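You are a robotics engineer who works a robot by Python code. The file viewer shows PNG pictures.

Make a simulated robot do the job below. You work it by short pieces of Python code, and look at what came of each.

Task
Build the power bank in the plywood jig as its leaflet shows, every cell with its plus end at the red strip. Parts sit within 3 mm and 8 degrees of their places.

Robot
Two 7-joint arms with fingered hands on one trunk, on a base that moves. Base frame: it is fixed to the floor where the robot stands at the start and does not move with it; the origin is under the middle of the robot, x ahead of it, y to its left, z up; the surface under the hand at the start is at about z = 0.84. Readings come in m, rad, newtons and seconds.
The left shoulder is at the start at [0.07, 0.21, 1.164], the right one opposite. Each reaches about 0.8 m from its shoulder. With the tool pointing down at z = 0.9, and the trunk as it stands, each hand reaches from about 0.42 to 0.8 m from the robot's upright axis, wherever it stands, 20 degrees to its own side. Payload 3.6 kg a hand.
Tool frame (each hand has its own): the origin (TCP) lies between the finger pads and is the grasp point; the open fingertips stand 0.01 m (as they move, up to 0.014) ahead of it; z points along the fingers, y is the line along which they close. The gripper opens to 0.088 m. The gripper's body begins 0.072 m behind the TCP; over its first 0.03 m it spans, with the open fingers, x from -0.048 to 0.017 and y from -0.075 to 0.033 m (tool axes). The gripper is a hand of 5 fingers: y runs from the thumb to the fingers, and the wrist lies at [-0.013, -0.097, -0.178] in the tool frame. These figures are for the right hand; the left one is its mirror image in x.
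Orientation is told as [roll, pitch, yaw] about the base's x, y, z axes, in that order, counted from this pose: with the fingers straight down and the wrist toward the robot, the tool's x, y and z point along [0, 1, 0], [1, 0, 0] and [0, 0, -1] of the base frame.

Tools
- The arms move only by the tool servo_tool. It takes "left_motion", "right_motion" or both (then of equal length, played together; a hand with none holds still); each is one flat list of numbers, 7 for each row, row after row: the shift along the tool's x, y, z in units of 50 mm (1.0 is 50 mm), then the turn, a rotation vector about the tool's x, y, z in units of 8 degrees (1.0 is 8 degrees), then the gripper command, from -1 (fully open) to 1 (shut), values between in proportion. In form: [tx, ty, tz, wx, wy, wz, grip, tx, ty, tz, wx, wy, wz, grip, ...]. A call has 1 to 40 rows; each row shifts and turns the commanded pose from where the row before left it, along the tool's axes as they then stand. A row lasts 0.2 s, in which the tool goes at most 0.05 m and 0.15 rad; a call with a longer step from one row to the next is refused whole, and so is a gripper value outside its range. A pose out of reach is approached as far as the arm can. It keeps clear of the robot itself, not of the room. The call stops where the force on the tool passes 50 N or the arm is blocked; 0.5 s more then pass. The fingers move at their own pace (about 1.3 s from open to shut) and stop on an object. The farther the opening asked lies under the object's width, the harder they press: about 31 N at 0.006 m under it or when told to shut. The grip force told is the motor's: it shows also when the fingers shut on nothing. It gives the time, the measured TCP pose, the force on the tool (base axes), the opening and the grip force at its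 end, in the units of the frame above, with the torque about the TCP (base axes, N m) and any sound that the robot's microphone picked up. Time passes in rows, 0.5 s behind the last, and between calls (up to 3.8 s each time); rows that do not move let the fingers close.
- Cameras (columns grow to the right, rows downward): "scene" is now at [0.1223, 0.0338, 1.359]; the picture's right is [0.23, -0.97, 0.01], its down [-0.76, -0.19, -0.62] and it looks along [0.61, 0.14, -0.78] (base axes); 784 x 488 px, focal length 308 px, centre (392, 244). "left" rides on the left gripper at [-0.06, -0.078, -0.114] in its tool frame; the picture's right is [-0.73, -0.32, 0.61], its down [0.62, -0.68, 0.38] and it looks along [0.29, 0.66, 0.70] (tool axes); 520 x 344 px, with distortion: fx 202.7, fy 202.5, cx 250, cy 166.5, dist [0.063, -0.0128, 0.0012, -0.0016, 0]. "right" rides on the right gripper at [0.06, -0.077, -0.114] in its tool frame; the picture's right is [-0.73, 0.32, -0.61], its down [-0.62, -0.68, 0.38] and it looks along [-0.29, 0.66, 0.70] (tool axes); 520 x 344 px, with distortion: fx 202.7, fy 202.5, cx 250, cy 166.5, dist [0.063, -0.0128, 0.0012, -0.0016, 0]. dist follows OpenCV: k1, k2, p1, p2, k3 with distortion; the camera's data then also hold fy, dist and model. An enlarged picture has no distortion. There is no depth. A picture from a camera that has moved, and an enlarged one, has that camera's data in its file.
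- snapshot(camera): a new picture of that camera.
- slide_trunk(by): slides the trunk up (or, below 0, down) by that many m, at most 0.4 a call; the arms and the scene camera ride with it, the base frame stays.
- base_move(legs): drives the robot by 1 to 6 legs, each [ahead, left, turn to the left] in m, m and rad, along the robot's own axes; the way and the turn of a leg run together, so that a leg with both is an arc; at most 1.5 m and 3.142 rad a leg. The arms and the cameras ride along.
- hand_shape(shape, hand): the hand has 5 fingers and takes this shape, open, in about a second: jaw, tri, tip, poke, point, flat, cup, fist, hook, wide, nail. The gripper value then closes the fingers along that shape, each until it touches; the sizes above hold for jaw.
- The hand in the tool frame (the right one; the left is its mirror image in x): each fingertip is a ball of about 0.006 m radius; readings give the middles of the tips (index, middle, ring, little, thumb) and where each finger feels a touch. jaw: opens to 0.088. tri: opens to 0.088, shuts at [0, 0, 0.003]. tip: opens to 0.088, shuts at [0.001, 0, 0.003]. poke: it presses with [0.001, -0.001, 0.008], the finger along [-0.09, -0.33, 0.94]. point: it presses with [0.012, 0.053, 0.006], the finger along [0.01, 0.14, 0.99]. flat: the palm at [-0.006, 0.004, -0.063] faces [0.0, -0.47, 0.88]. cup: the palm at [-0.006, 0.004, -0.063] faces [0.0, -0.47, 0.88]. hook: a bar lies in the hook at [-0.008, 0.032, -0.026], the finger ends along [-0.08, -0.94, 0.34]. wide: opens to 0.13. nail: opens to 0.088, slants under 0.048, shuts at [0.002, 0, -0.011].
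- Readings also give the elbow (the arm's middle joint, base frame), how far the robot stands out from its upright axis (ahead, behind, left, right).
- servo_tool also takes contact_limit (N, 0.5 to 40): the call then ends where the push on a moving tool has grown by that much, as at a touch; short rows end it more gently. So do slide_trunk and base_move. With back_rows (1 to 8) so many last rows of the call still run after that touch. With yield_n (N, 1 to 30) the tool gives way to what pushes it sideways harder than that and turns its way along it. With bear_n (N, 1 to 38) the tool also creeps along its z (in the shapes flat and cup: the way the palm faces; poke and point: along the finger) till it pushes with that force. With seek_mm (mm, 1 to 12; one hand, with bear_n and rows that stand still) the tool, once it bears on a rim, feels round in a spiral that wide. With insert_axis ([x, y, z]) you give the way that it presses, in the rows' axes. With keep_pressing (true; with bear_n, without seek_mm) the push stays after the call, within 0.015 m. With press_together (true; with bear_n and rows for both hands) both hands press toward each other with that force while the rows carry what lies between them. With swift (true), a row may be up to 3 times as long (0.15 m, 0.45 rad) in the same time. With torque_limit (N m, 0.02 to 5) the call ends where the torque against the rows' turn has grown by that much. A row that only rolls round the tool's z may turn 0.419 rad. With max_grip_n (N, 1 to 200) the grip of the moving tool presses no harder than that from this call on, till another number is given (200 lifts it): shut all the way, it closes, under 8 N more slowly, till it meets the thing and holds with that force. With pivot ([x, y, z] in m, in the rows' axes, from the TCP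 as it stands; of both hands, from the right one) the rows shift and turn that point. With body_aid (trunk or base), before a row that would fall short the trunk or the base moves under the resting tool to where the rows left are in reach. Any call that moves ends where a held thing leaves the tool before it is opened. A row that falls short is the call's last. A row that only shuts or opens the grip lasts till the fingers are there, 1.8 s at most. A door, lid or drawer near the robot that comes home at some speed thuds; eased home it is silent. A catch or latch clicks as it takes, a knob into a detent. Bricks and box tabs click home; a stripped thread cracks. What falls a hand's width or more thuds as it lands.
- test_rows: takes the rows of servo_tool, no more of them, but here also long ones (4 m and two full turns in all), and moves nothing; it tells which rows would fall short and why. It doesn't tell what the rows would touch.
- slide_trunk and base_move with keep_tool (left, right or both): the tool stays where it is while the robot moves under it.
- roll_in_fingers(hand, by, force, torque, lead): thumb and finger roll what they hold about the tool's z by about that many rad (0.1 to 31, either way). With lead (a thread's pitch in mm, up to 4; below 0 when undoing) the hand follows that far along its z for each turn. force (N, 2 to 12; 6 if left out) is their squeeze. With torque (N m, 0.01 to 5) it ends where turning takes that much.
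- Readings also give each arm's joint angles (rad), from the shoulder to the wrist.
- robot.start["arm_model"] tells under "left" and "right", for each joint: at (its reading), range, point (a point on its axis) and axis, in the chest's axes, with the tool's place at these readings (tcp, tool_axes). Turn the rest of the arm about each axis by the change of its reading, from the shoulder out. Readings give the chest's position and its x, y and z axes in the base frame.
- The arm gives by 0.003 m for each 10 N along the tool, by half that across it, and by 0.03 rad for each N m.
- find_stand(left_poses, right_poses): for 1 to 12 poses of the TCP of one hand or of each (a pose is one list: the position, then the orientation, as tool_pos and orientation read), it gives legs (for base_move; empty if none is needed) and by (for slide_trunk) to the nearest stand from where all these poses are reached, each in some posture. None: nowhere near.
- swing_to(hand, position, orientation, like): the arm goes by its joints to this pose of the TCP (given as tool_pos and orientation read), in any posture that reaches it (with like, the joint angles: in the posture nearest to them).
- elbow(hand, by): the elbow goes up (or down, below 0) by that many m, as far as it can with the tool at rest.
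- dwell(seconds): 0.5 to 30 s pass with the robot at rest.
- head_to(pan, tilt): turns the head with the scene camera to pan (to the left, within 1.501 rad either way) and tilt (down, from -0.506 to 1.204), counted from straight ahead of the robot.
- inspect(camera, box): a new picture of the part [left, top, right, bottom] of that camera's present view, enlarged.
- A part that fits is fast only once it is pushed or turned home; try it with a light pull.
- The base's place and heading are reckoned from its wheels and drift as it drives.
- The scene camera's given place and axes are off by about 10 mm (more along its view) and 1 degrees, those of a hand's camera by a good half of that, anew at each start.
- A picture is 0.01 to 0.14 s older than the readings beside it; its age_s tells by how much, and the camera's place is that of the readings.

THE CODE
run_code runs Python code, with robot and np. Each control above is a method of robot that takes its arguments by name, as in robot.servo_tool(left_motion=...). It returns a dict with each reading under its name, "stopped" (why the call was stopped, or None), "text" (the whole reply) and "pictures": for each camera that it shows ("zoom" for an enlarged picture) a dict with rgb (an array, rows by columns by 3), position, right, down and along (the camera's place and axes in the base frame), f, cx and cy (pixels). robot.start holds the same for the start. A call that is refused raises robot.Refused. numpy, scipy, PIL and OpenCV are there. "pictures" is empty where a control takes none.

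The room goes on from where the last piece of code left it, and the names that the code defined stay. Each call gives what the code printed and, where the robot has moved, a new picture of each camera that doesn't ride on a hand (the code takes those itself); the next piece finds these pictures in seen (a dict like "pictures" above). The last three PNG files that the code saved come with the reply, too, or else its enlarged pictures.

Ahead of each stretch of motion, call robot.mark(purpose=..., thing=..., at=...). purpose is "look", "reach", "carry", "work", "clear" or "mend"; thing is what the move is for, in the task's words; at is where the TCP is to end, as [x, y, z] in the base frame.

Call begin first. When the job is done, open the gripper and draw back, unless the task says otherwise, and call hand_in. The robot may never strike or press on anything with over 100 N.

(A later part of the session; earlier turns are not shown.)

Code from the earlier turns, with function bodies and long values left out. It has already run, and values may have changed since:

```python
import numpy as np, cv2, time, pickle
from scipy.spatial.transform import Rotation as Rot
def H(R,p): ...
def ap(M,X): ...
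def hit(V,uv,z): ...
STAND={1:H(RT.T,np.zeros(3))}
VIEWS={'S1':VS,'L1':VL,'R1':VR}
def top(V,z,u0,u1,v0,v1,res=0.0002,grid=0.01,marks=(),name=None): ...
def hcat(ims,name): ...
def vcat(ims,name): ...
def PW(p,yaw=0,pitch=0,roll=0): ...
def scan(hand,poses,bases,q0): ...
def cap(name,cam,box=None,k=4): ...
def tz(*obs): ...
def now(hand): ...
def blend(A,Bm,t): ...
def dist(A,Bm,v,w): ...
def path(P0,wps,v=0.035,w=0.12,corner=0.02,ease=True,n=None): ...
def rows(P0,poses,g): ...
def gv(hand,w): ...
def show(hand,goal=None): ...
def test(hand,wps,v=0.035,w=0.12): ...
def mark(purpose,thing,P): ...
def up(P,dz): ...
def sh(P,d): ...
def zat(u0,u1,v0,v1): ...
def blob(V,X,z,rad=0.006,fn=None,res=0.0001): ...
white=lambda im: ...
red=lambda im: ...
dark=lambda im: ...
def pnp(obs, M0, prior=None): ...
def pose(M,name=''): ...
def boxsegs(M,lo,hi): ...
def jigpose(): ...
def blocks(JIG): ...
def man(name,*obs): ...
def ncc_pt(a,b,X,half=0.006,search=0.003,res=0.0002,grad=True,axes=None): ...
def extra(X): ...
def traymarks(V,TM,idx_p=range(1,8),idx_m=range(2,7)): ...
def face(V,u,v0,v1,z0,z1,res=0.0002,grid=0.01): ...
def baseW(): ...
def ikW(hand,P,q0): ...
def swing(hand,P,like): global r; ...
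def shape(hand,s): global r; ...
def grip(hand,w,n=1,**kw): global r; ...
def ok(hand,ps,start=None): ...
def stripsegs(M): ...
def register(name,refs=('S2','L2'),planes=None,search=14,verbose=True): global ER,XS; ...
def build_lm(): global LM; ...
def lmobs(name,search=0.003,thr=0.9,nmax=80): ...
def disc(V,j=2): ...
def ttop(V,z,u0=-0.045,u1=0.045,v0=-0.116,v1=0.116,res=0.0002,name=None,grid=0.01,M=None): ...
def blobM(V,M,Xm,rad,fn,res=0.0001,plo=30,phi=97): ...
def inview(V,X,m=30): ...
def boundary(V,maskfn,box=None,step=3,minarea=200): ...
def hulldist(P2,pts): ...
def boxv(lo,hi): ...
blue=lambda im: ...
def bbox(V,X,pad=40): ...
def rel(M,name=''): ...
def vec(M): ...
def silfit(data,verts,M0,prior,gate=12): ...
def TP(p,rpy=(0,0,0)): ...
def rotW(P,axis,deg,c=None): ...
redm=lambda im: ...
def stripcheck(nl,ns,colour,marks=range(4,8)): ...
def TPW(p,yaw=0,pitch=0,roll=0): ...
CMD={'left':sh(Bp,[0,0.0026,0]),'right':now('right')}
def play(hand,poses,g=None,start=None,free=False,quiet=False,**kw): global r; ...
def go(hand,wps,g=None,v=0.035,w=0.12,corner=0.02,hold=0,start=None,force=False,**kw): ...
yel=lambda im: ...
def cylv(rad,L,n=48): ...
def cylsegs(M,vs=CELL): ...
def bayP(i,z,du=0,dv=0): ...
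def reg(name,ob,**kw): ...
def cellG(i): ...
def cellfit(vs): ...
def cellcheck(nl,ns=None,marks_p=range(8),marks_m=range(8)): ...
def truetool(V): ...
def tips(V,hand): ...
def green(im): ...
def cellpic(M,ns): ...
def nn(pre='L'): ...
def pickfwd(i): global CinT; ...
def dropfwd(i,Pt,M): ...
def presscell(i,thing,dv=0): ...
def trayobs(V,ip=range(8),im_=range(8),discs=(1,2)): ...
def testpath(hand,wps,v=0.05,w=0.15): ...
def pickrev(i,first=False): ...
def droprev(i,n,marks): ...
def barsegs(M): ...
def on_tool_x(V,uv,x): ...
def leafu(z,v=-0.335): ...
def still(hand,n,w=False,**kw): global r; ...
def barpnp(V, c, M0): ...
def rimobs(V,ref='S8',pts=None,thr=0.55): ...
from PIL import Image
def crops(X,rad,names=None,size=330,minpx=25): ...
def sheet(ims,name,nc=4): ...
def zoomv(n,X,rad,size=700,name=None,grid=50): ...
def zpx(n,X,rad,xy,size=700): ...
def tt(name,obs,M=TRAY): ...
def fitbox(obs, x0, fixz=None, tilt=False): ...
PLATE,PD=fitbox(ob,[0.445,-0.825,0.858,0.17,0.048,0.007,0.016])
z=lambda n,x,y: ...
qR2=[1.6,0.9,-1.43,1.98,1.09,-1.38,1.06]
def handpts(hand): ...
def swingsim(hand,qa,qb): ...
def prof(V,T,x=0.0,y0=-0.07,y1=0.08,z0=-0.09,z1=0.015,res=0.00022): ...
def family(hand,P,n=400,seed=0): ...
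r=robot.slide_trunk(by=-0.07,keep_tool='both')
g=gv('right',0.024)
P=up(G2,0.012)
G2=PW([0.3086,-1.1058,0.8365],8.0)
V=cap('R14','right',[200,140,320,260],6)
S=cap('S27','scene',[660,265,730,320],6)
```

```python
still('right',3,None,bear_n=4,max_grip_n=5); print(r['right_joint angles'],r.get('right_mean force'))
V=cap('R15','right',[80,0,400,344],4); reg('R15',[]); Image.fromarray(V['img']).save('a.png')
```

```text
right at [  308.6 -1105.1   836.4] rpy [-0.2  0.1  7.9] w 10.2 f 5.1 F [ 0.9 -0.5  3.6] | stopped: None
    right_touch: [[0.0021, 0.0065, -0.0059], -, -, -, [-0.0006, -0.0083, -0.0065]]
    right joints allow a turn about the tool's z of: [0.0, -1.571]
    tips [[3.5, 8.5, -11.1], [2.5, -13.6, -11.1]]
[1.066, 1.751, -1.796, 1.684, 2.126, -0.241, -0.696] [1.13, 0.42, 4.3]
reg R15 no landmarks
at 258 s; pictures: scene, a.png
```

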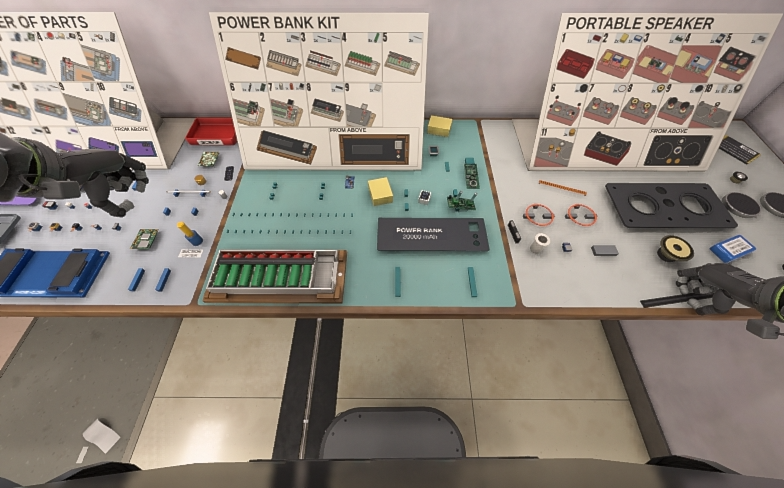

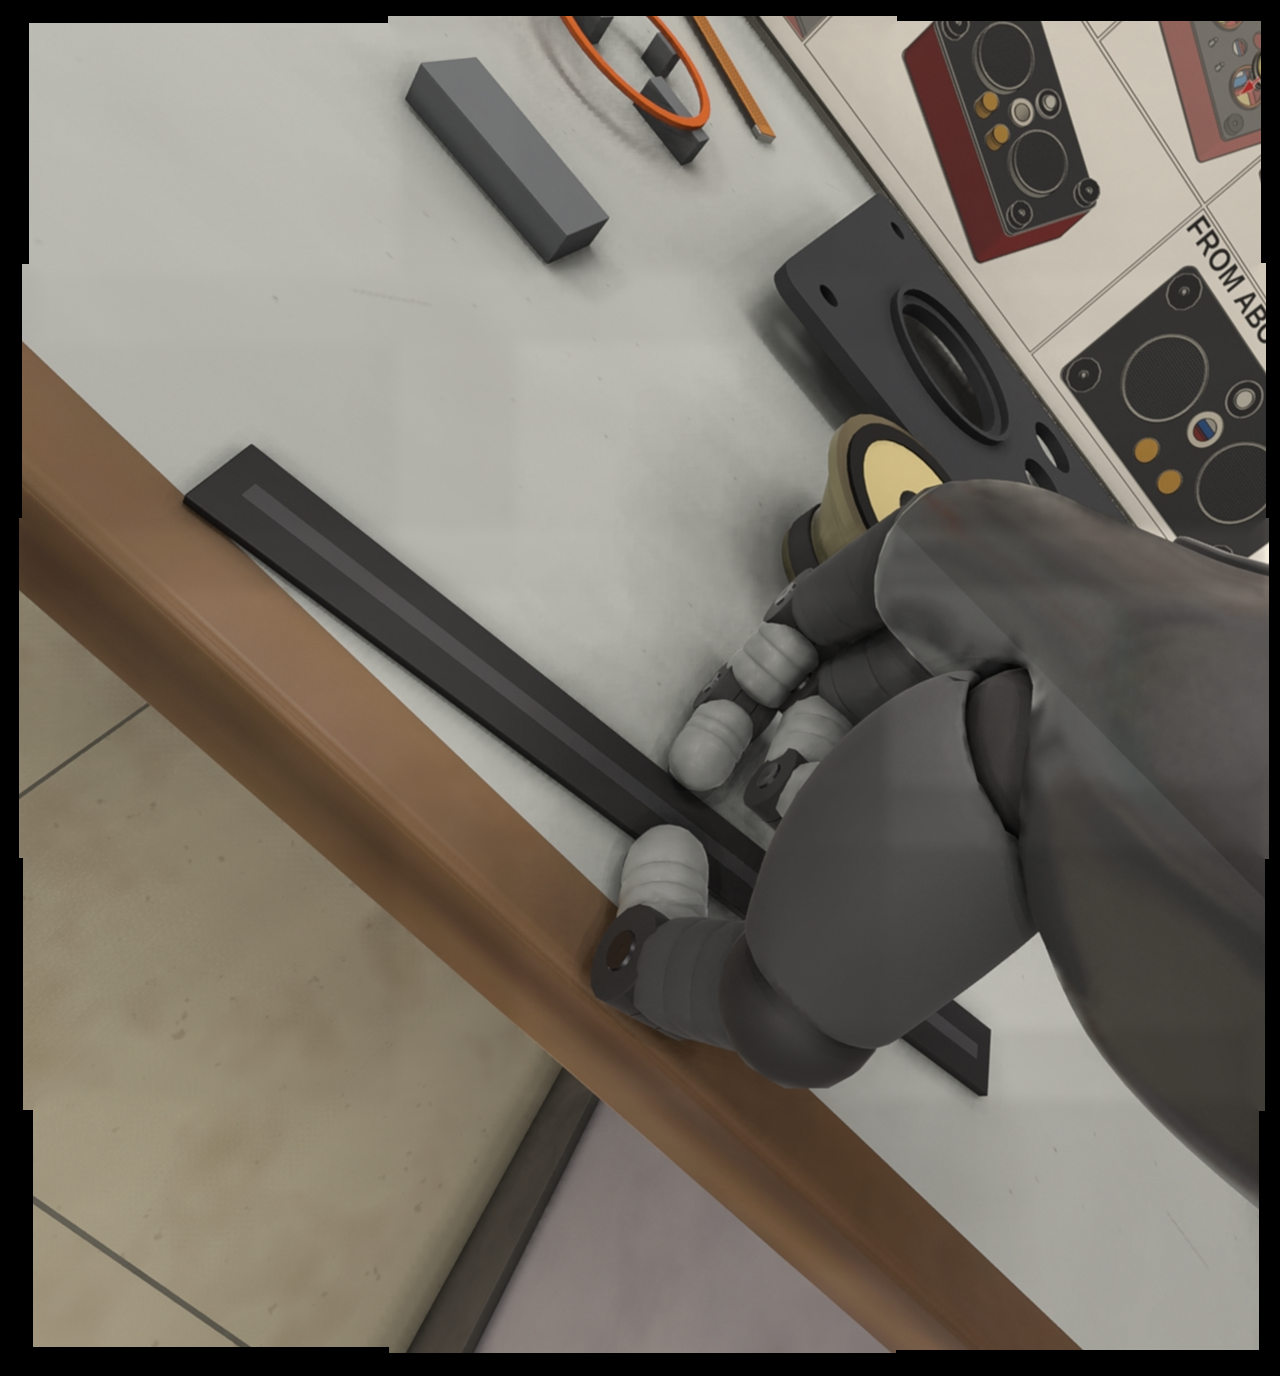

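```python
CMD['right']=now('right'); G2n=CMD['right'].copy()
mark('carry','black bar 2',TPW([-15.9,18.6,15]))
play('right',[up(G2n,0.003),up(G2n,0.009),up(G2n,0.016),up(G2n,0.023),up(G2n,0.027)])
V=cap('R16','right',[80,0,400,344],4); reg('R16',[]); Image.fromarray(V['img']).save('a.png')
S=cap('S28','scene',[620,255,760,325],6); Image.fromarray(S['img']).save('b.png')
```

```text
right at [  308.3 -1105.4   860.1] rpy [-0.2  0.2  7.9] w 8.8 f 5.0 F [0.2 0.2 0.5] err [-0.3 -0.3 -3.3] mm [-0.02  0.11 -0.  ] deg | stopped: None
    right_touch: [[-0.0013, 0.0043, -0.0061], -, -, -, [-0.0016, -0.0089, -0.0048]]
    right joints allow a turn about the tool's z of: [0.0, -1.396]
reg R16 no landmarks
at 259 s; pictures: scene, a.png, b.png
```

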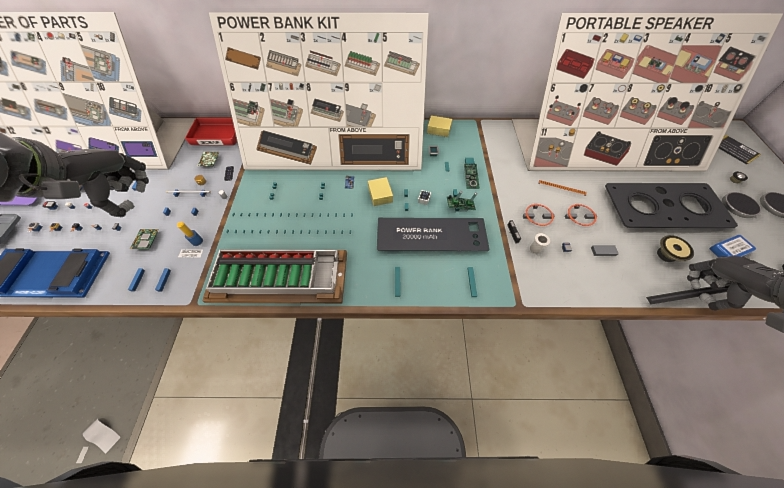

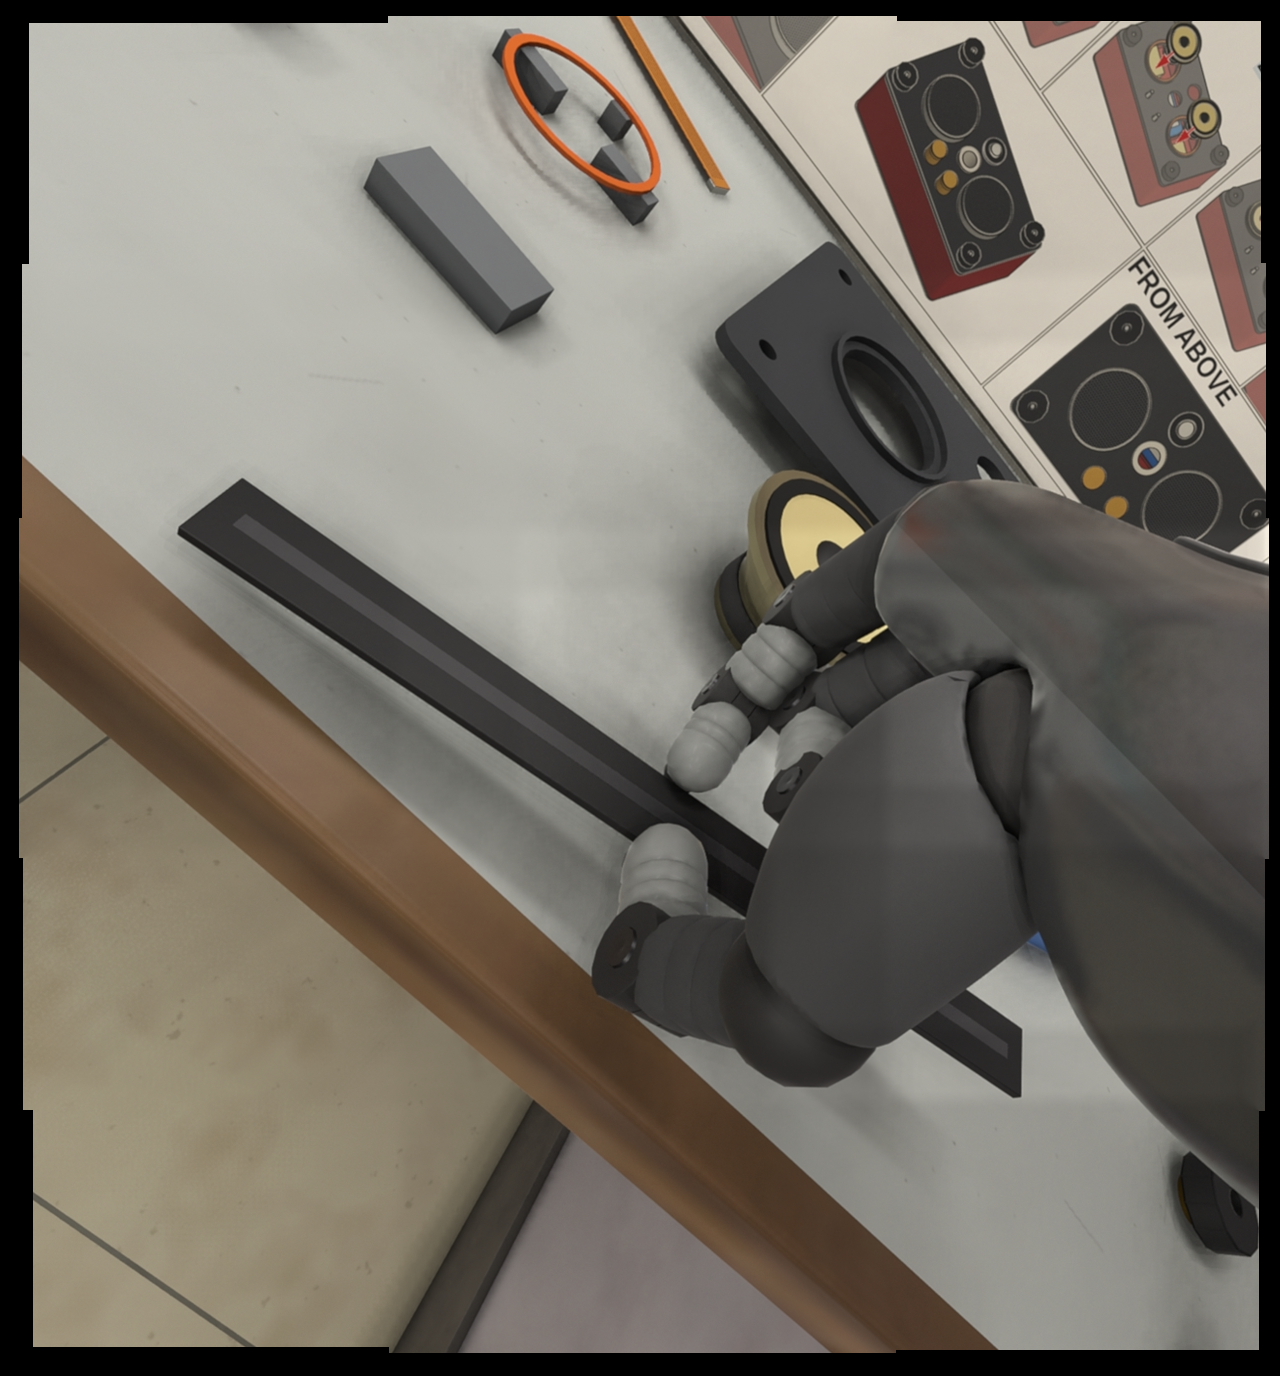

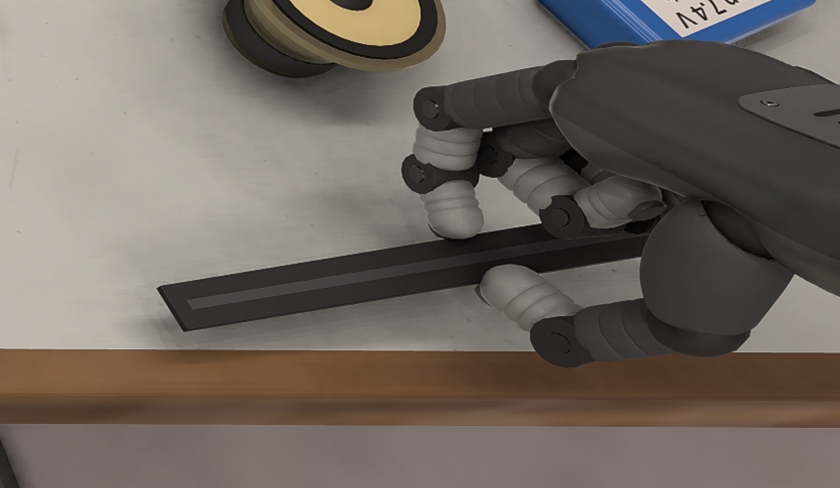

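```python
V=VIEWS['R16']; T=truetool(V)
def bar2pose(V,c):
    T=truetool(V); M0=T@H(np.array([[0,1,0],[1,0,0],[0,0,-1.]]),[0,-0.002,-0.006])
    mp=[[0.007,0.0895,0],[-0.007,0.0895,0],[0.007,-0.0895,0],[-0.007,-0.0895,0]]
    M=pnp([(V,np.array(m_),np.array(p,float)) for m_,p in zip(mp,c)],M0,prior=[0.02,0.02,0.02,0.3,0.3,0.3])
    Mt=np.linalg.inv(T)@M; print('bar in tool',np.round(Mt[:3,3]*1000,1),np.round(Rot.from_matrix((np.linalg.inv(M0)@M)[:3,:3]).as_rotvec(degrees=True),1)); return Mt
B2T=bar2pose(V,[(242,478),(179,528),(1022,1029),(1021,1095)])
bar2pose(VIEWS['R15'],[(251,444),(184,496),(990,1029),(987,1093)])
V2=cap('R17','right',[80,0,400,344],4); reg('R17',[])
hcat([Image.fromarray(x['img']).crop([150,440,350,640]).resize((400,400)) for x in (V,V2)]+[Image.fromarray(x['img']).crop([600,700,800,900]).resize((400,400)) for x in (V,V2)],'a.png')
```

```text
pnp rms mrad 0.92 max 2.88
bar in tool [ 0.1 -1.7 -5.9] [-5.3  1.3  0. ]
pnp rms mrad 0.82 max 2.58
bar in tool [ 0.1 -1.9 -6.7] [0.3 0.4 0.7]
reg R17 no landmarks
at 259 s; pictures: a.png
```

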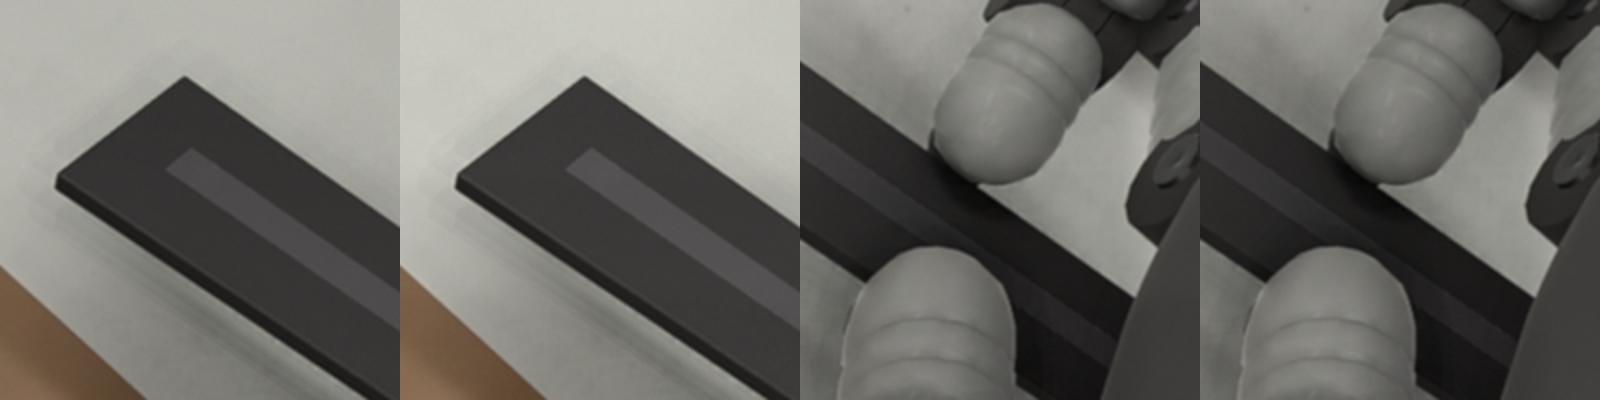

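```python
poses=[TPW([-15.9,18.5,15],0),TPW([-15.9,18.5,50],0),PW([0.447,-0.816,0.853],99.8),PW([0.447,-0.816,0.90],99.8),TPW([0,-107,19],90),PW([0.62,-0.75,0.853],91,-12),PW([0.62,-0.75,0.89],91,-12),TPW([20,-86.7,28],90,-24),PW([0.53,-0.64,0.85],75)]
bs=[(u,v,zc) for u in (-0.07,-0.05,-0.03) for v in (-0.48,-0.45,-0.42,-0.39) for zc in (1.198,)]
m,q=scan('right',poses,bs,qR2)
for b,mm in zip(bs,m): print(b,np.round(mm,2))
print(np.round(q[5],2))
testpath('right',[PW([0.325,-1.09,0.90],6),PW([0.3326,-0.47,0.905],0)])
print(r['stands out'] if 'stands out' in r else [ (k,r[k]) for k in r if k.startswith('stands')])
```

```text
(-0.07, -0.48, 1.198) [ 0.08  0.08  0.14  0.11  0.66 -0.14 -0.1   0.51  0.48]
(-0.07, -0.45, 1.198) [ 0.14  0.15  0.1   0.07  0.63 -0.17 -0.13  0.46  0.45]
(-0.07, -0.42, 1.198) [ 0.16  0.19  0.04  0.02  0.59 -0.2  -0.17  0.42  0.42]
(-0.07, -0.39, 1.198) [ 0.17  0.2  -0.04 -0.05  0.57 -0.25 -0.2   0.39  0.38]
(-0.05, -0.48, 1.198) [ 0.06  0.06  0.17  0.13  0.59 -0.05 -0.15  0.45  0.52]
(-0.05, -0.45, 1.198) [ 0.11  0.12  0.13  0.09  0.55 -0.09 -0.04  0.39  0.49]
(-0.05, -0.42, 1.198) [ 0.14  0.17  0.08  0.05  0.52 -0.13 -0.08  0.35  0.46]
(-0.05, -0.39, 1.198) [ 0.15  0.18  0.03  0.    0.49 -0.17 -0.11  0.32  0.42]
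(-0.03, -0.48, 1.198) [0.02 0.03 0.2  0.15 0.52 0.12 0.21 0.38 0.56]
(-0.03, -0.45, 1.198) [ 0.08  0.08  0.15  0.1   0.48 -0.08  0.14  0.33  0.53]
(-0.03, -0.42, 1.198) [ 0.12  0.14  0.11  0.06  0.44 -0.04 -0.1   0.28  0.5 ]
(-0.03, -0.39, 1.198) [ 0.13  0.17  0.06  0.02  0.42 -0.09 -0.06  0.25  0.46]
[[ 1.74 -0.29 -2.19  1.81  0.99 -1.29  2.33]
 [ 1.86 -0.29 -2.15  1.87  1.09 -1.26  2.33]
 [ 1.3   1.03 -1.69  1.16  2.25 -1.29 -1.83]
 [ 1.46  1.08 -1.77  1.25  2.27 -1.33 -1.76]
 [ 1.28  0.63 -1.72  1.96  1.39 -0.75 -0.27]
 [ 1.26  0.45 -1.34  0.33  2.08 -1.29 -1.97]
 [ 1.35  0.33 -1.4   0.08  2.13 -1.4  -2.04]
 [ 1.31  0.59 -1.82  2.12  0.65 -0.76  0.15]
 [ 1.2   0.73 -1.48  1.24  1.91 -0.92 -1.03]]
14 every row is in reach
[0.507, 0.267, 0.581, 0.616]
at 259 s; pictures: scene
```

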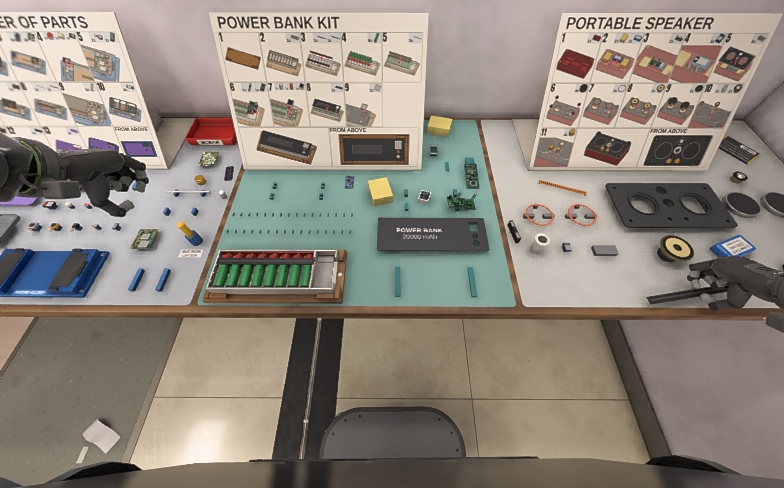

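```python
poses=[TPW([-15.9,18.5,15],0),TPW([-15.9,18.5,15],0,0,5)]
for p in (0,-12,-22): poses+=[PW([0.447,-0.816,0.853],99.8,p),TPW([0,-107,19],90,p)]
for p in (-20,-28): poses+=[PW([0.62,-0.75,0.853],91,p),TPW([20,-86.7,28],90,p-11)]
bs=[(u,v,zc) for u in (-0.06,-0.04,-0.02) for v in (-0.46,-0.43) for zc in (1.198,)]
m,q=scan('right',poses,bs,qR2)
for b,mm in zip(bs,m): print(b,np.round(mm,2))
print(np.round(q[3],2))
```

```text
(-0.06, -0.46, 1.198) [ 0.11  0.15  0.13  0.6   0.31  0.47  0.51  0.38 -0.26  0.39  0.23  0.35]
(-0.06, -0.43, 1.198) [ 0.15  0.16  0.08  0.56  0.26  0.43  0.45  0.34 -0.06  0.35  0.08  0.31]
(-0.04, -0.46, 1.198) [0.08 0.13 0.16 0.53 0.35 0.4  0.55 0.31 0.22 0.33 0.44 0.3 ]
(-0.04, -0.43, 1.198) [0.13 0.14 0.11 0.49 0.3  0.36 0.49 0.27 0.07 0.28 0.34 0.25]
(-0.02, -0.46, 1.198) [0.04 0.09 0.18 0.46 0.38 0.33 0.58 0.25 0.39 0.27 0.56 0.24]
(-0.02, -0.43, 1.198) [0.1  0.12 0.14 0.42 0.33 0.29 0.53 0.21 0.33 0.22 0.5  0.19]
[[ 1.77 -0.27 -2.22  1.91  0.97 -1.29  2.4 ]
 [ 1.75 -0.21 -2.21  1.96  0.87 -1.27  2.47]
 [ 1.31  1.07 -1.71  1.16  2.26 -1.3  -1.87]
 [ 1.27  0.71 -1.72  2.02  1.38 -0.75 -0.29]
 [ 1.17  1.2  -1.53  1.36  2.18 -1.12 -1.92]
 [ 1.29  0.73 -1.78  2.15  0.98 -0.71 -0.05]
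 [ 1.13  1.29 -1.53  1.49  2.2  -0.92 -2.03]
 [ 1.26  0.75 -1.82  2.24  0.63 -0.75  0.11]
 [ 1.21  0.58 -1.34  0.52  2.13 -1.16 -2.03]
 [ 1.27  0.67 -1.84  2.23  0.41 -0.81  0.23]
 [ 1.14  0.72 -1.3   0.79  2.12 -0.98 -2.04]
 [ 1.24  0.67 -1.89  2.27  0.16 -0.88  0.3 ]]
at 259 s; pictures: none, as the robot has not moved
```

```python
go('right',[PW([0.325,-1.09,0.90],6),PW([0.3226,-0.466,0.905],0)],v=0.04,corner=0.03,free=True)
print(r['right_joint angles'])
if r['right_width']>0.006:
    r=robot.base_move(legs=[[0.0115,0.13,0.0]]); show('right'); print(r['robot x, y, heading'],np.round(baseW(),3))
    CUR=3; STAND[3]=STAND[2].copy()
```

```text
NOT OK: right hand would fall short: row 10 (row 10: joint 4 at its end (1 is at the shoulder); short by 0.019 m and 0.0 rad; another posture of the arm reaches the last pose; with body_aid the robot looks for a place from which the rows are in reach)
right fingertips at the last pose, as now bent (base frame): [[0.453, -0.344, 0.914], [0.446, -0.356, 0.952], [0.447, -0.371, 0.957], [0.45, -0.38, 0.962], [0.433, -0.351, 0.916]]
Traceback (most recent call last):
  File "code135", line 2, in <module>
    go('right',[PW([0.325,-1.09,0.90],6),PW([0.3226,-0.466,0.905],0)],v=0.04,corner=0.03,free=True)
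    ~~^^^^^^^^^^^^^^^^^^^^^^^^^^^^^^^^^^^^^^^^^^^^^^^^^^^^^^^^^^^^^^^^^^^^^^^^^^^^^^^^^^^^^^^^^^^^^
  File "code62", line 21, in go
    if not force and not ok(hand,ps,P0): raise RuntimeError('rows fall short')
                                         ^^^^^^^^^^^^^^^^^^^^^^^^^^^^^^^^^^^^^
RuntimeError: rows fall short
at 259 s; pictures: scene
```

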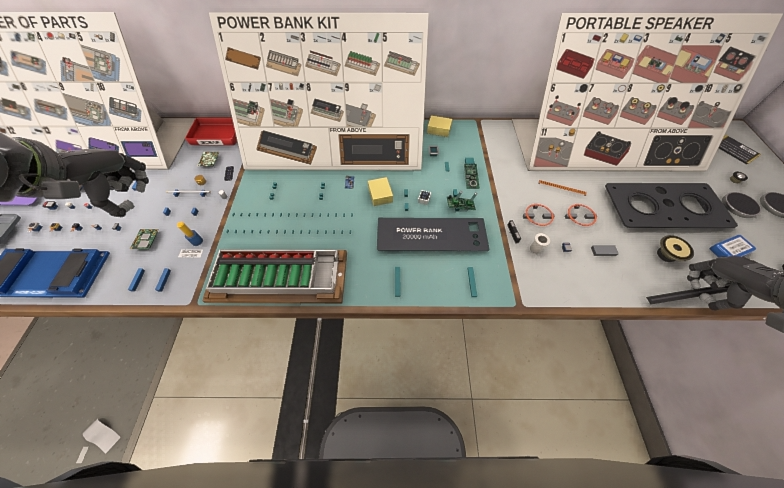

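```python
go('right',[PW([0.335,-1.08,0.90],6),PW([0.365,-0.88,0.90],4),PW([0.365,-0.66,0.90],2),PW([0.3246,-0.466,0.905],0)],v=0.04,corner=0.06,free=True)
print(r['right_joint angles'])
if r['right_width']>0.006:
    r=robot.base_move(legs=[[0.0105,0.13,0.0]]); show('right'); print(r['robot x, y, heading'],np.round(baseW(),3))
    CUR=3; STAND[3]=STAND[2].copy()
```

```text
right at [ 363.3 -871.9  899.1] rpy [ 0.4 -0.1  3.9] w 0.0 f 3.9 F [-1.  -0.5  0.3] err [  38.7 -405.9   -5.9] mm [ 0.4  -0.04  3.93] deg | stopped: stopped in row 9 (right hand): the held thing left the tool; the commanded pose is now the measured one
    right joints allow a turn about the tool's z of: [0.524, -2.967]
    stopped in row 9 (right hand): the held thing left the tool; the commanded pose is now the measured one
[1.018, 1.511, -1.473, 2.309, 0.635, -0.866, 1.098]
at 262 s; pictures: scene
```

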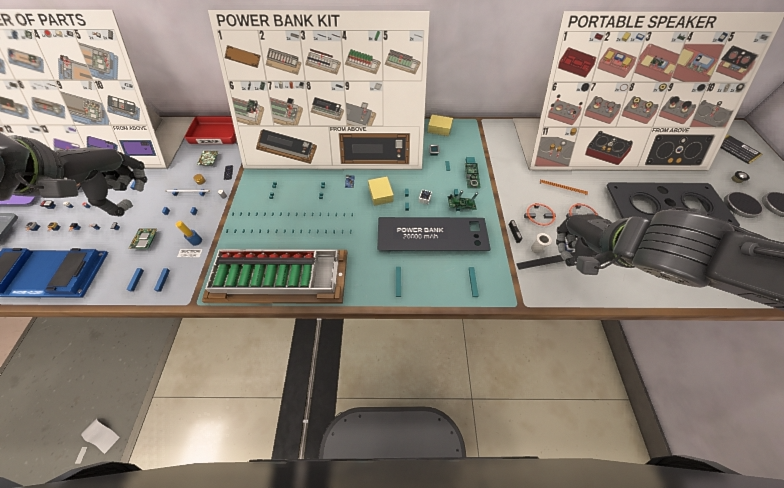

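```python
print(r['text'][-400:])
S=cap('S29','scene',[470,190,660,310],6); Image.fromarray(S['img']).save('a.png')
V=cap('R18','right',[80,0,400,344],4); reg('R18',lmobs('R18')); Image.fromarray(V['img']).save('b.png')
vcat([top(S,0.8426,0.32,0.44,-1.03,-0.79,res=0.00022),top(V,0.8426,0.32,0.44,-1.03,-0.79,res=0.00022)],'c.png')
```

```text
7]
trunk travel left (down, up): [-0.735, 0.205]
robot x, y, heading: [0.1192, -0.5583, 0.318]
stands out: [0.506, 0.267, 0.581, 0.581]
chest position: [0.1214, -0.5588, 1.1969]
chest axes: [[0.9502, 0.3116, -0.0011], [-0.3116, 0.9502, 0.0002], [0.0011, 0.0001, 1.0]]
head pan, tilt: [0.0, 1.002]
stopped in row 9 (right hand): the held thing left the tool; the commanded pose is now the measured one
reg R18 no landmarks
at 262 s; pictures: a.png, b.png, c.png
```

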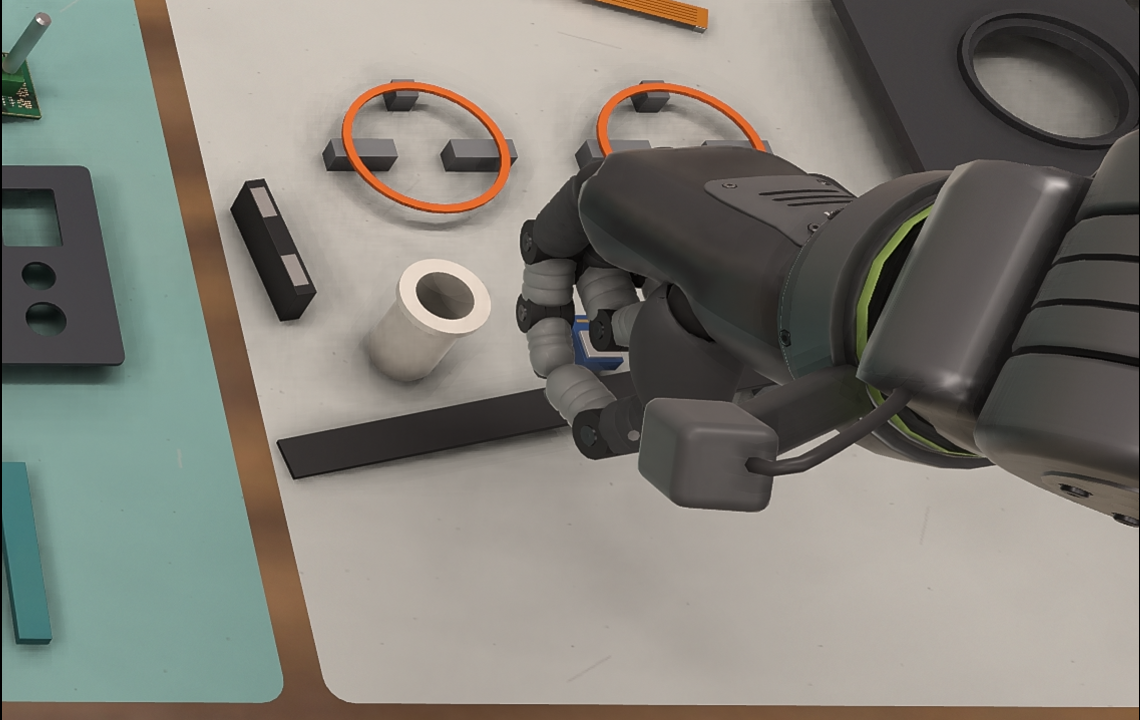

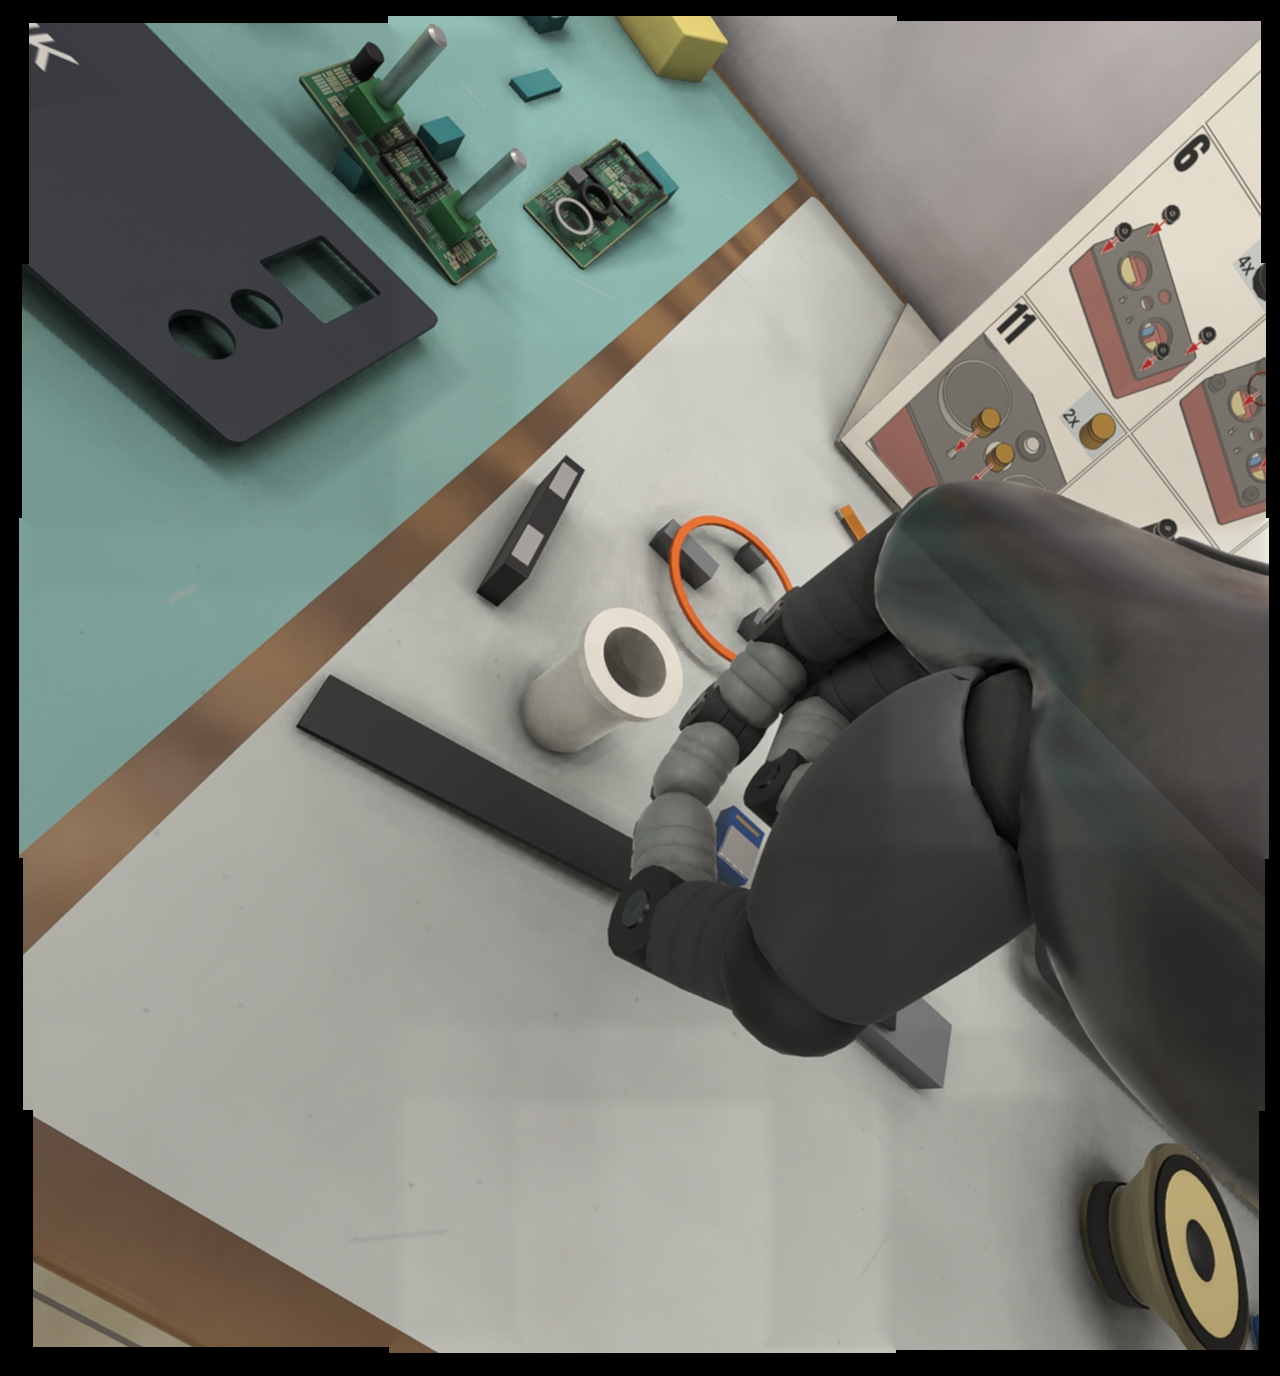

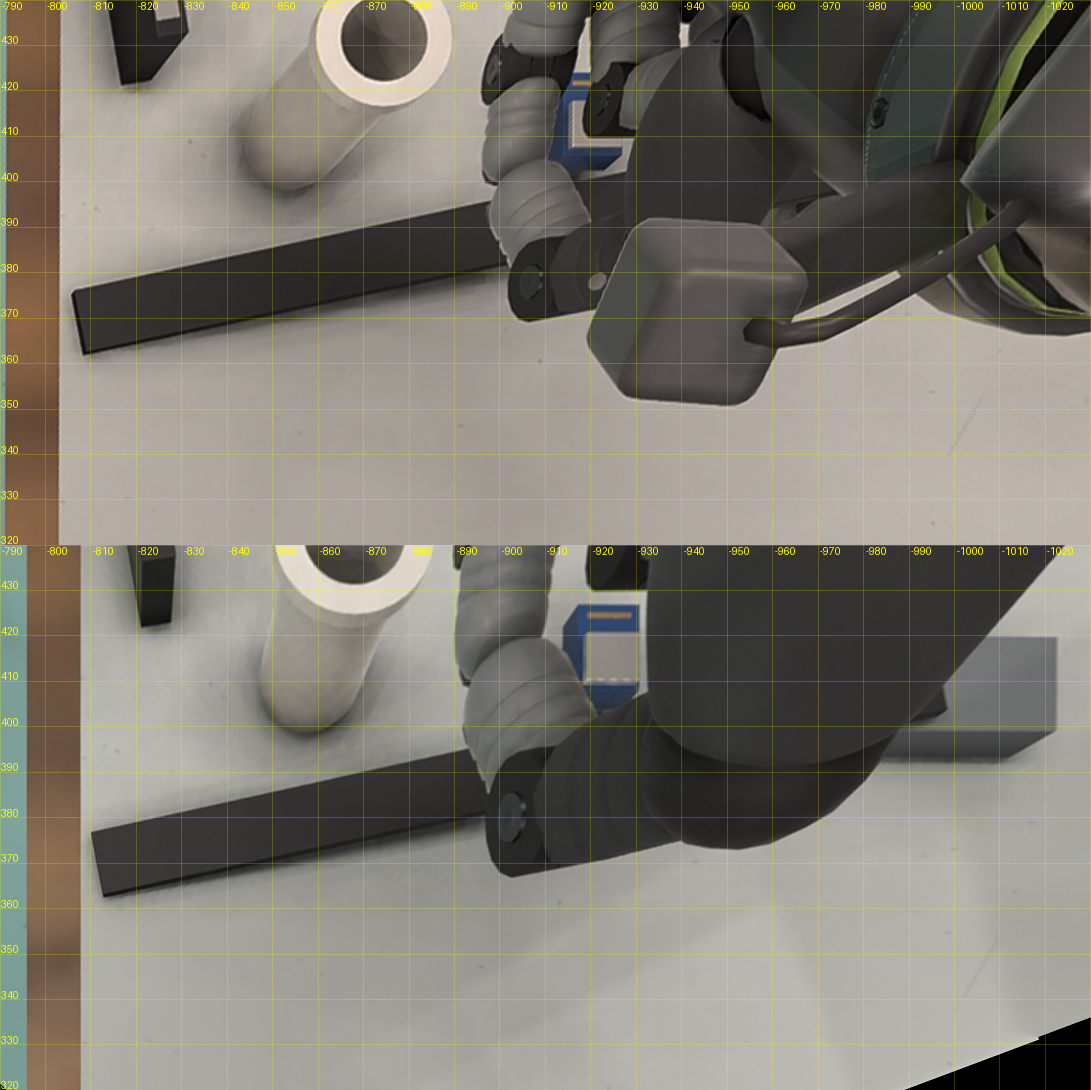

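```python
hcat([zoomv('R8',[0.405,-0.985,0.845],0.04,grid=0),zoomv('R15',[0.405,-0.985,0.845],0.04,grid=0)],'a.png')
hcat([zoomv('R18',[0.405,-0.985,0.845],0.04,grid=0),zoomv('S13',[0.405,-0.985,0.845],0.04,grid=0)],'b.png')
vcat([top(VIEWS[n],0.845,0.39,0.46,-0.96,-0.80,res=0.00016) for n in ('S19','S29')],'c.png')
```

```text
at 262 s; pictures: a.png, b.png, c.png
```

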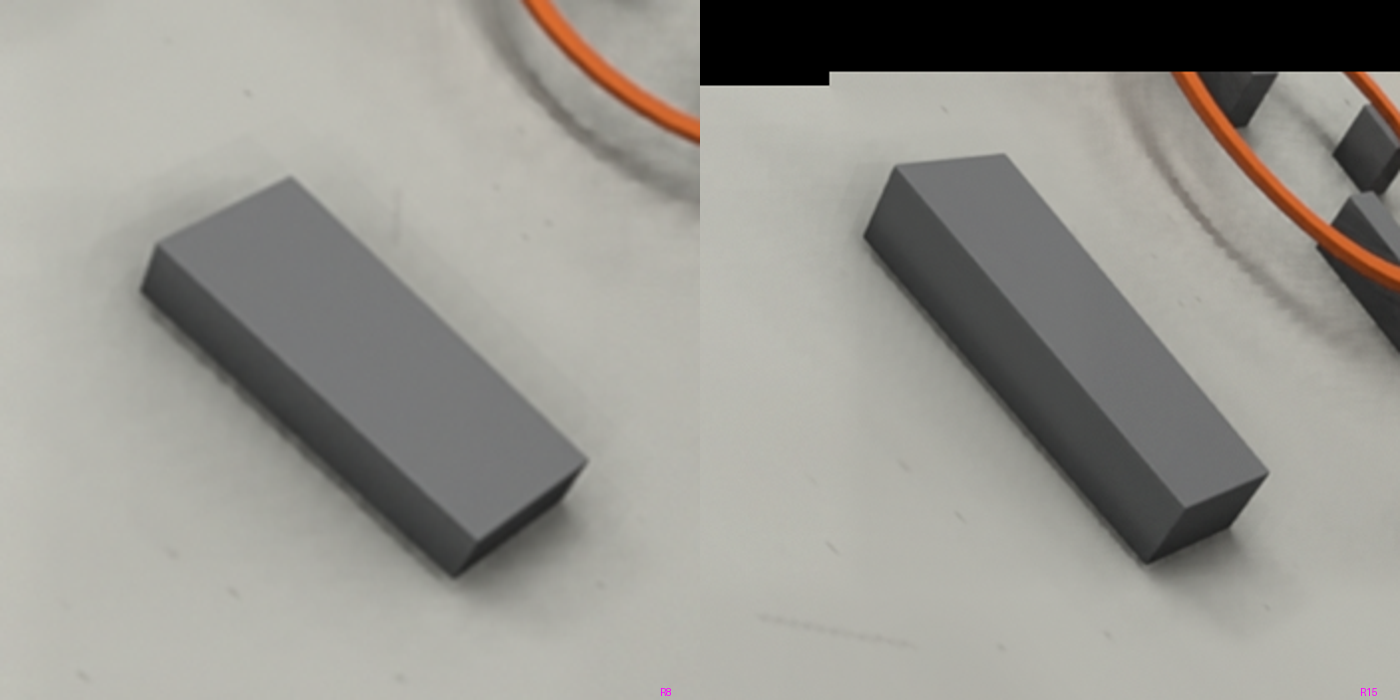

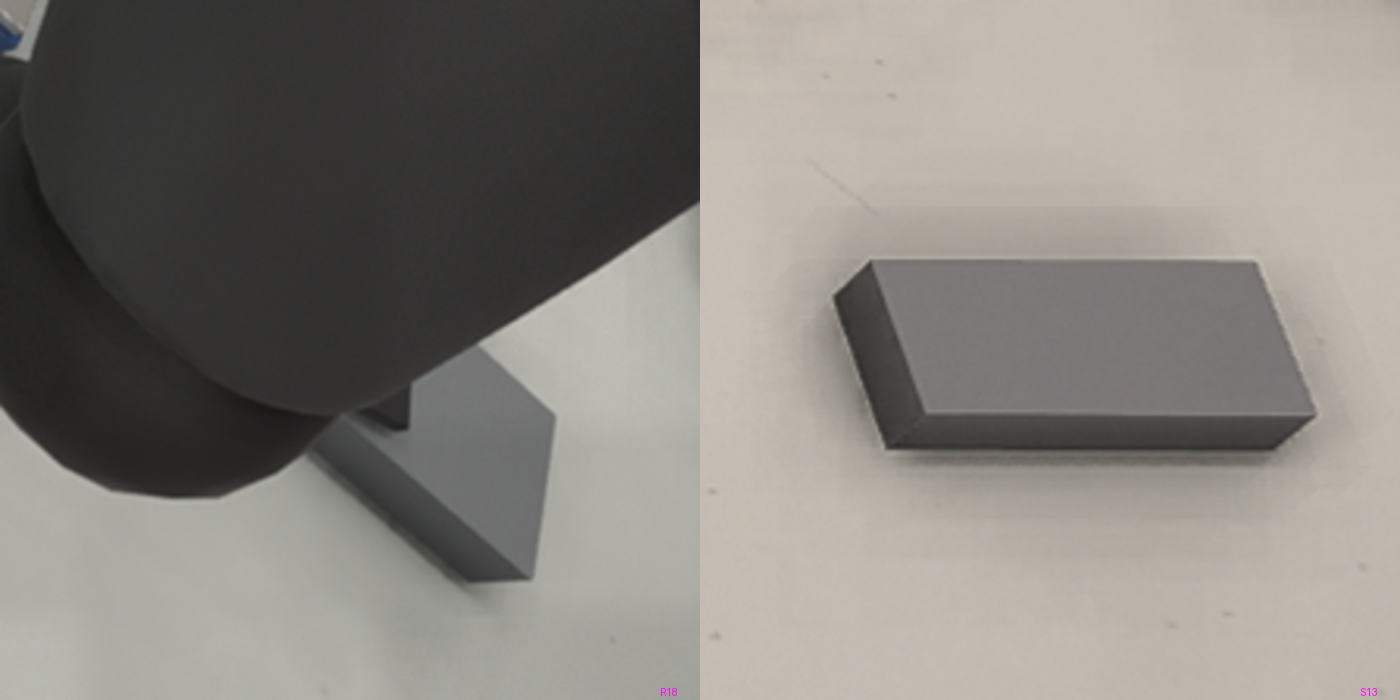

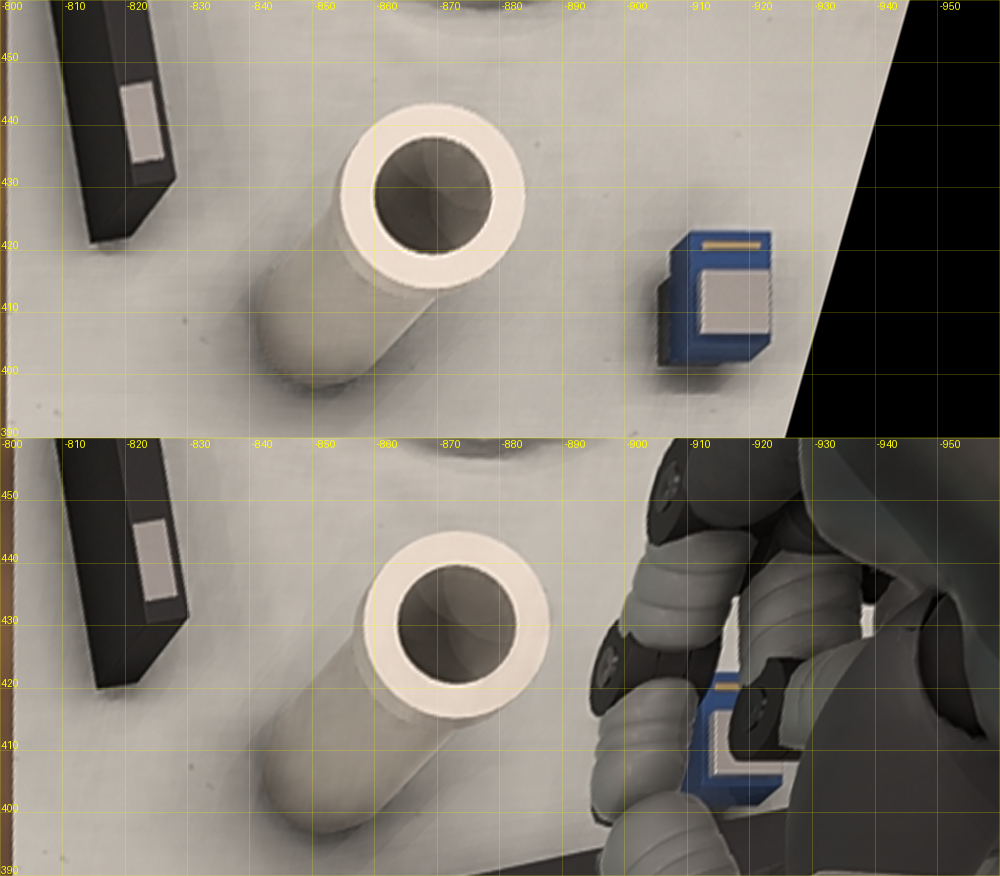

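```python
Xk=[0.405,-0.985,0.845]
z=lambda n,x,y,s: (*zpx(n,Xk,0.04,(x,y)),s)
ob=[z('S13',172,261,(1,1,1)),z('S13',556,262,(1,-1,1)),z('S13',616,415,(-1,-1,1)),z('S13',226,414,(-1,1,1)),z('S13',133,297,(1,1,0)),z('S13',186,449,(-1,1,0)),z('S13',573,449,(-1,-1,0)),
z('R8',291,176,(1,1,1)),z('R8',588,460,(1,-1,1)),z('R8',476,540,(-1,-1,1)),z('R8',158,244,(-1,1,1)),z('R8',141,291,(-1,1,0)),z('R8',455,578,(-1,-1,0)),
z('R15',304,153,(1,1,1)),z('R15',569,473,(1,-1,1)),z('R15',486,508,(-1,-1,1)),z('R15',196,165,(-1,1,1)),z('R15',164,237,(-1,1,0)),z('R15',447,565,(-1,-1,0))]
BLK,BKD=fitbox(ob,[0.403,-0.985,0.849,0,0.018,0.05,0.008])
def blkc(s): return ap(BLK,[s[0]*BKD[0]/2,s[1]*BKD[1]/2,-(1-s[2])*BKD[2]])
def pltc(s): return ap(PLATE,[s[0]*PD[0]/2,s[1]*PD[1]/2,-(1-s[2])*PD[2]])
o=[(blkc((1,-1,1)),zpx('R18',Xk,0.04,(556,415))[1]),(blkc((-1,-1,1)),zpx('R18',Xk,0.04,(532,579))[1]),(blkc((-1,-1,0)),zpx('R18',Xk,0.04,(470,583))[1])]
cbar=zpx('R18',Xk,0.04,(410,428))[1]
o+=[(pltc((1,1,1)),np.array([567,456.])),(pltc((1,-1,1)),np.array([584,470.])),(pltc((-1,1,0)),np.array([477,593.])),(pltc((-1,-1,0)),np.array([497,606.]))]
reg('R18',o); V=VIEWS['R18']; pose(truetool(V),'true'); pose(now('right'),'read')
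ztop=BLK[2,3]
a=hit(V,np.array([331,675.]),ztop-BKD[2]+0.0016); b=hit(V,np.array([297,724.]),ztop-BKD[2]+0.0016); c=hit(V,cbar,ztop+0.0026); print(a,b,c,np.linalg.norm(c-b))
for n,Vv in VIEWS.items():
    if Vv['cam']!='scene':
        h=Vv['cam']; d=Vv['rd']; 
        if d.get(h+'_shape') in('tip','tri'): print(n,d.get(h+'_shape'),d.get(h+'_width'),end='; ')
print(VIEWS['L10']['rd'].keys())
```

```text
c [ 403.4 -988.5  851.5] yaw -0.4 dims [19.2 43.4  8.6] tilt [] rms mrad 2.61 max 5.76
reg R18 7 mrad med 15.92 max 19.06 dx [-0.5 -0.7  0.1  1.2 -1.  -0. ]
true [ 365.1 -871.1  898.7] rpy [179.83  -0.4   93.96]
read [ 363.3 -871.9  899.1] rpy [179.94  -0.4   93.93]
[ 0.3762 -0.8093  0.8445] [ 0.3626 -0.8116  0.8445] [ 0.3963 -0.9851  0.8541] 0.17700842151847682
L3 tri 0.0862; L4 tri 0.0155; L5 tri 0.0014; L6 tri 0.001; L7 tri 0.0009; L8 tri 0.0008; L8b tri 0.0008; L9 tri 0.0; L10 tri 0.0076; L11 tri 0.0006; L12 tri 0.0; L13 tri 0.0; L14 tri 0.0076; L15 tri 0.0253; L16 tri 0.0153; L17 tri 0.0083; L18 tip 0.0777; L19 tip 0.0618; L20 tip 0.0618; L21 tip 0.0726; L23 tip 0.0614; L24 tip 0.0736; L25 tip 0.0615; L26 tip 0.0764; L27 tip 0.0611; L28 tip 0.0727; L29 tip 0.0626; L30 tip 0.0718; L31 tip 0.062; L32 tip 0.0759; L33 tip 0.063; L34 tip 0.074; L35 tip 0.063; L36 tip 0.075; dict_keys(['stopped', 'time_s', 'left_tool_pos', 'left_orientation', 'left_ft_force', 'left_mean force', 'left_wrist_torque', 'left_width', 'left_finger_force', 'left_shape', 'left_fingertips', 'left_joint angles', 'left_elbow', 'right_tool_pos', 'right_orientation', 'right_ft_force', 'right_mean force', 'right_wrist_torque', 'right_width', 'right_finger_force', 'right_shape', 'right_fingertips', 'right_joint angles', 'right_elbow', "left joints allow a turn about the tool's z of", 'trunk travel left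 (down, up)', 'robot x, y, heading', 'stands out', 'chest position', 'chest axes', 'head pan, tilt'])
at 262 s; pictures: none, as the robot has not moved
```

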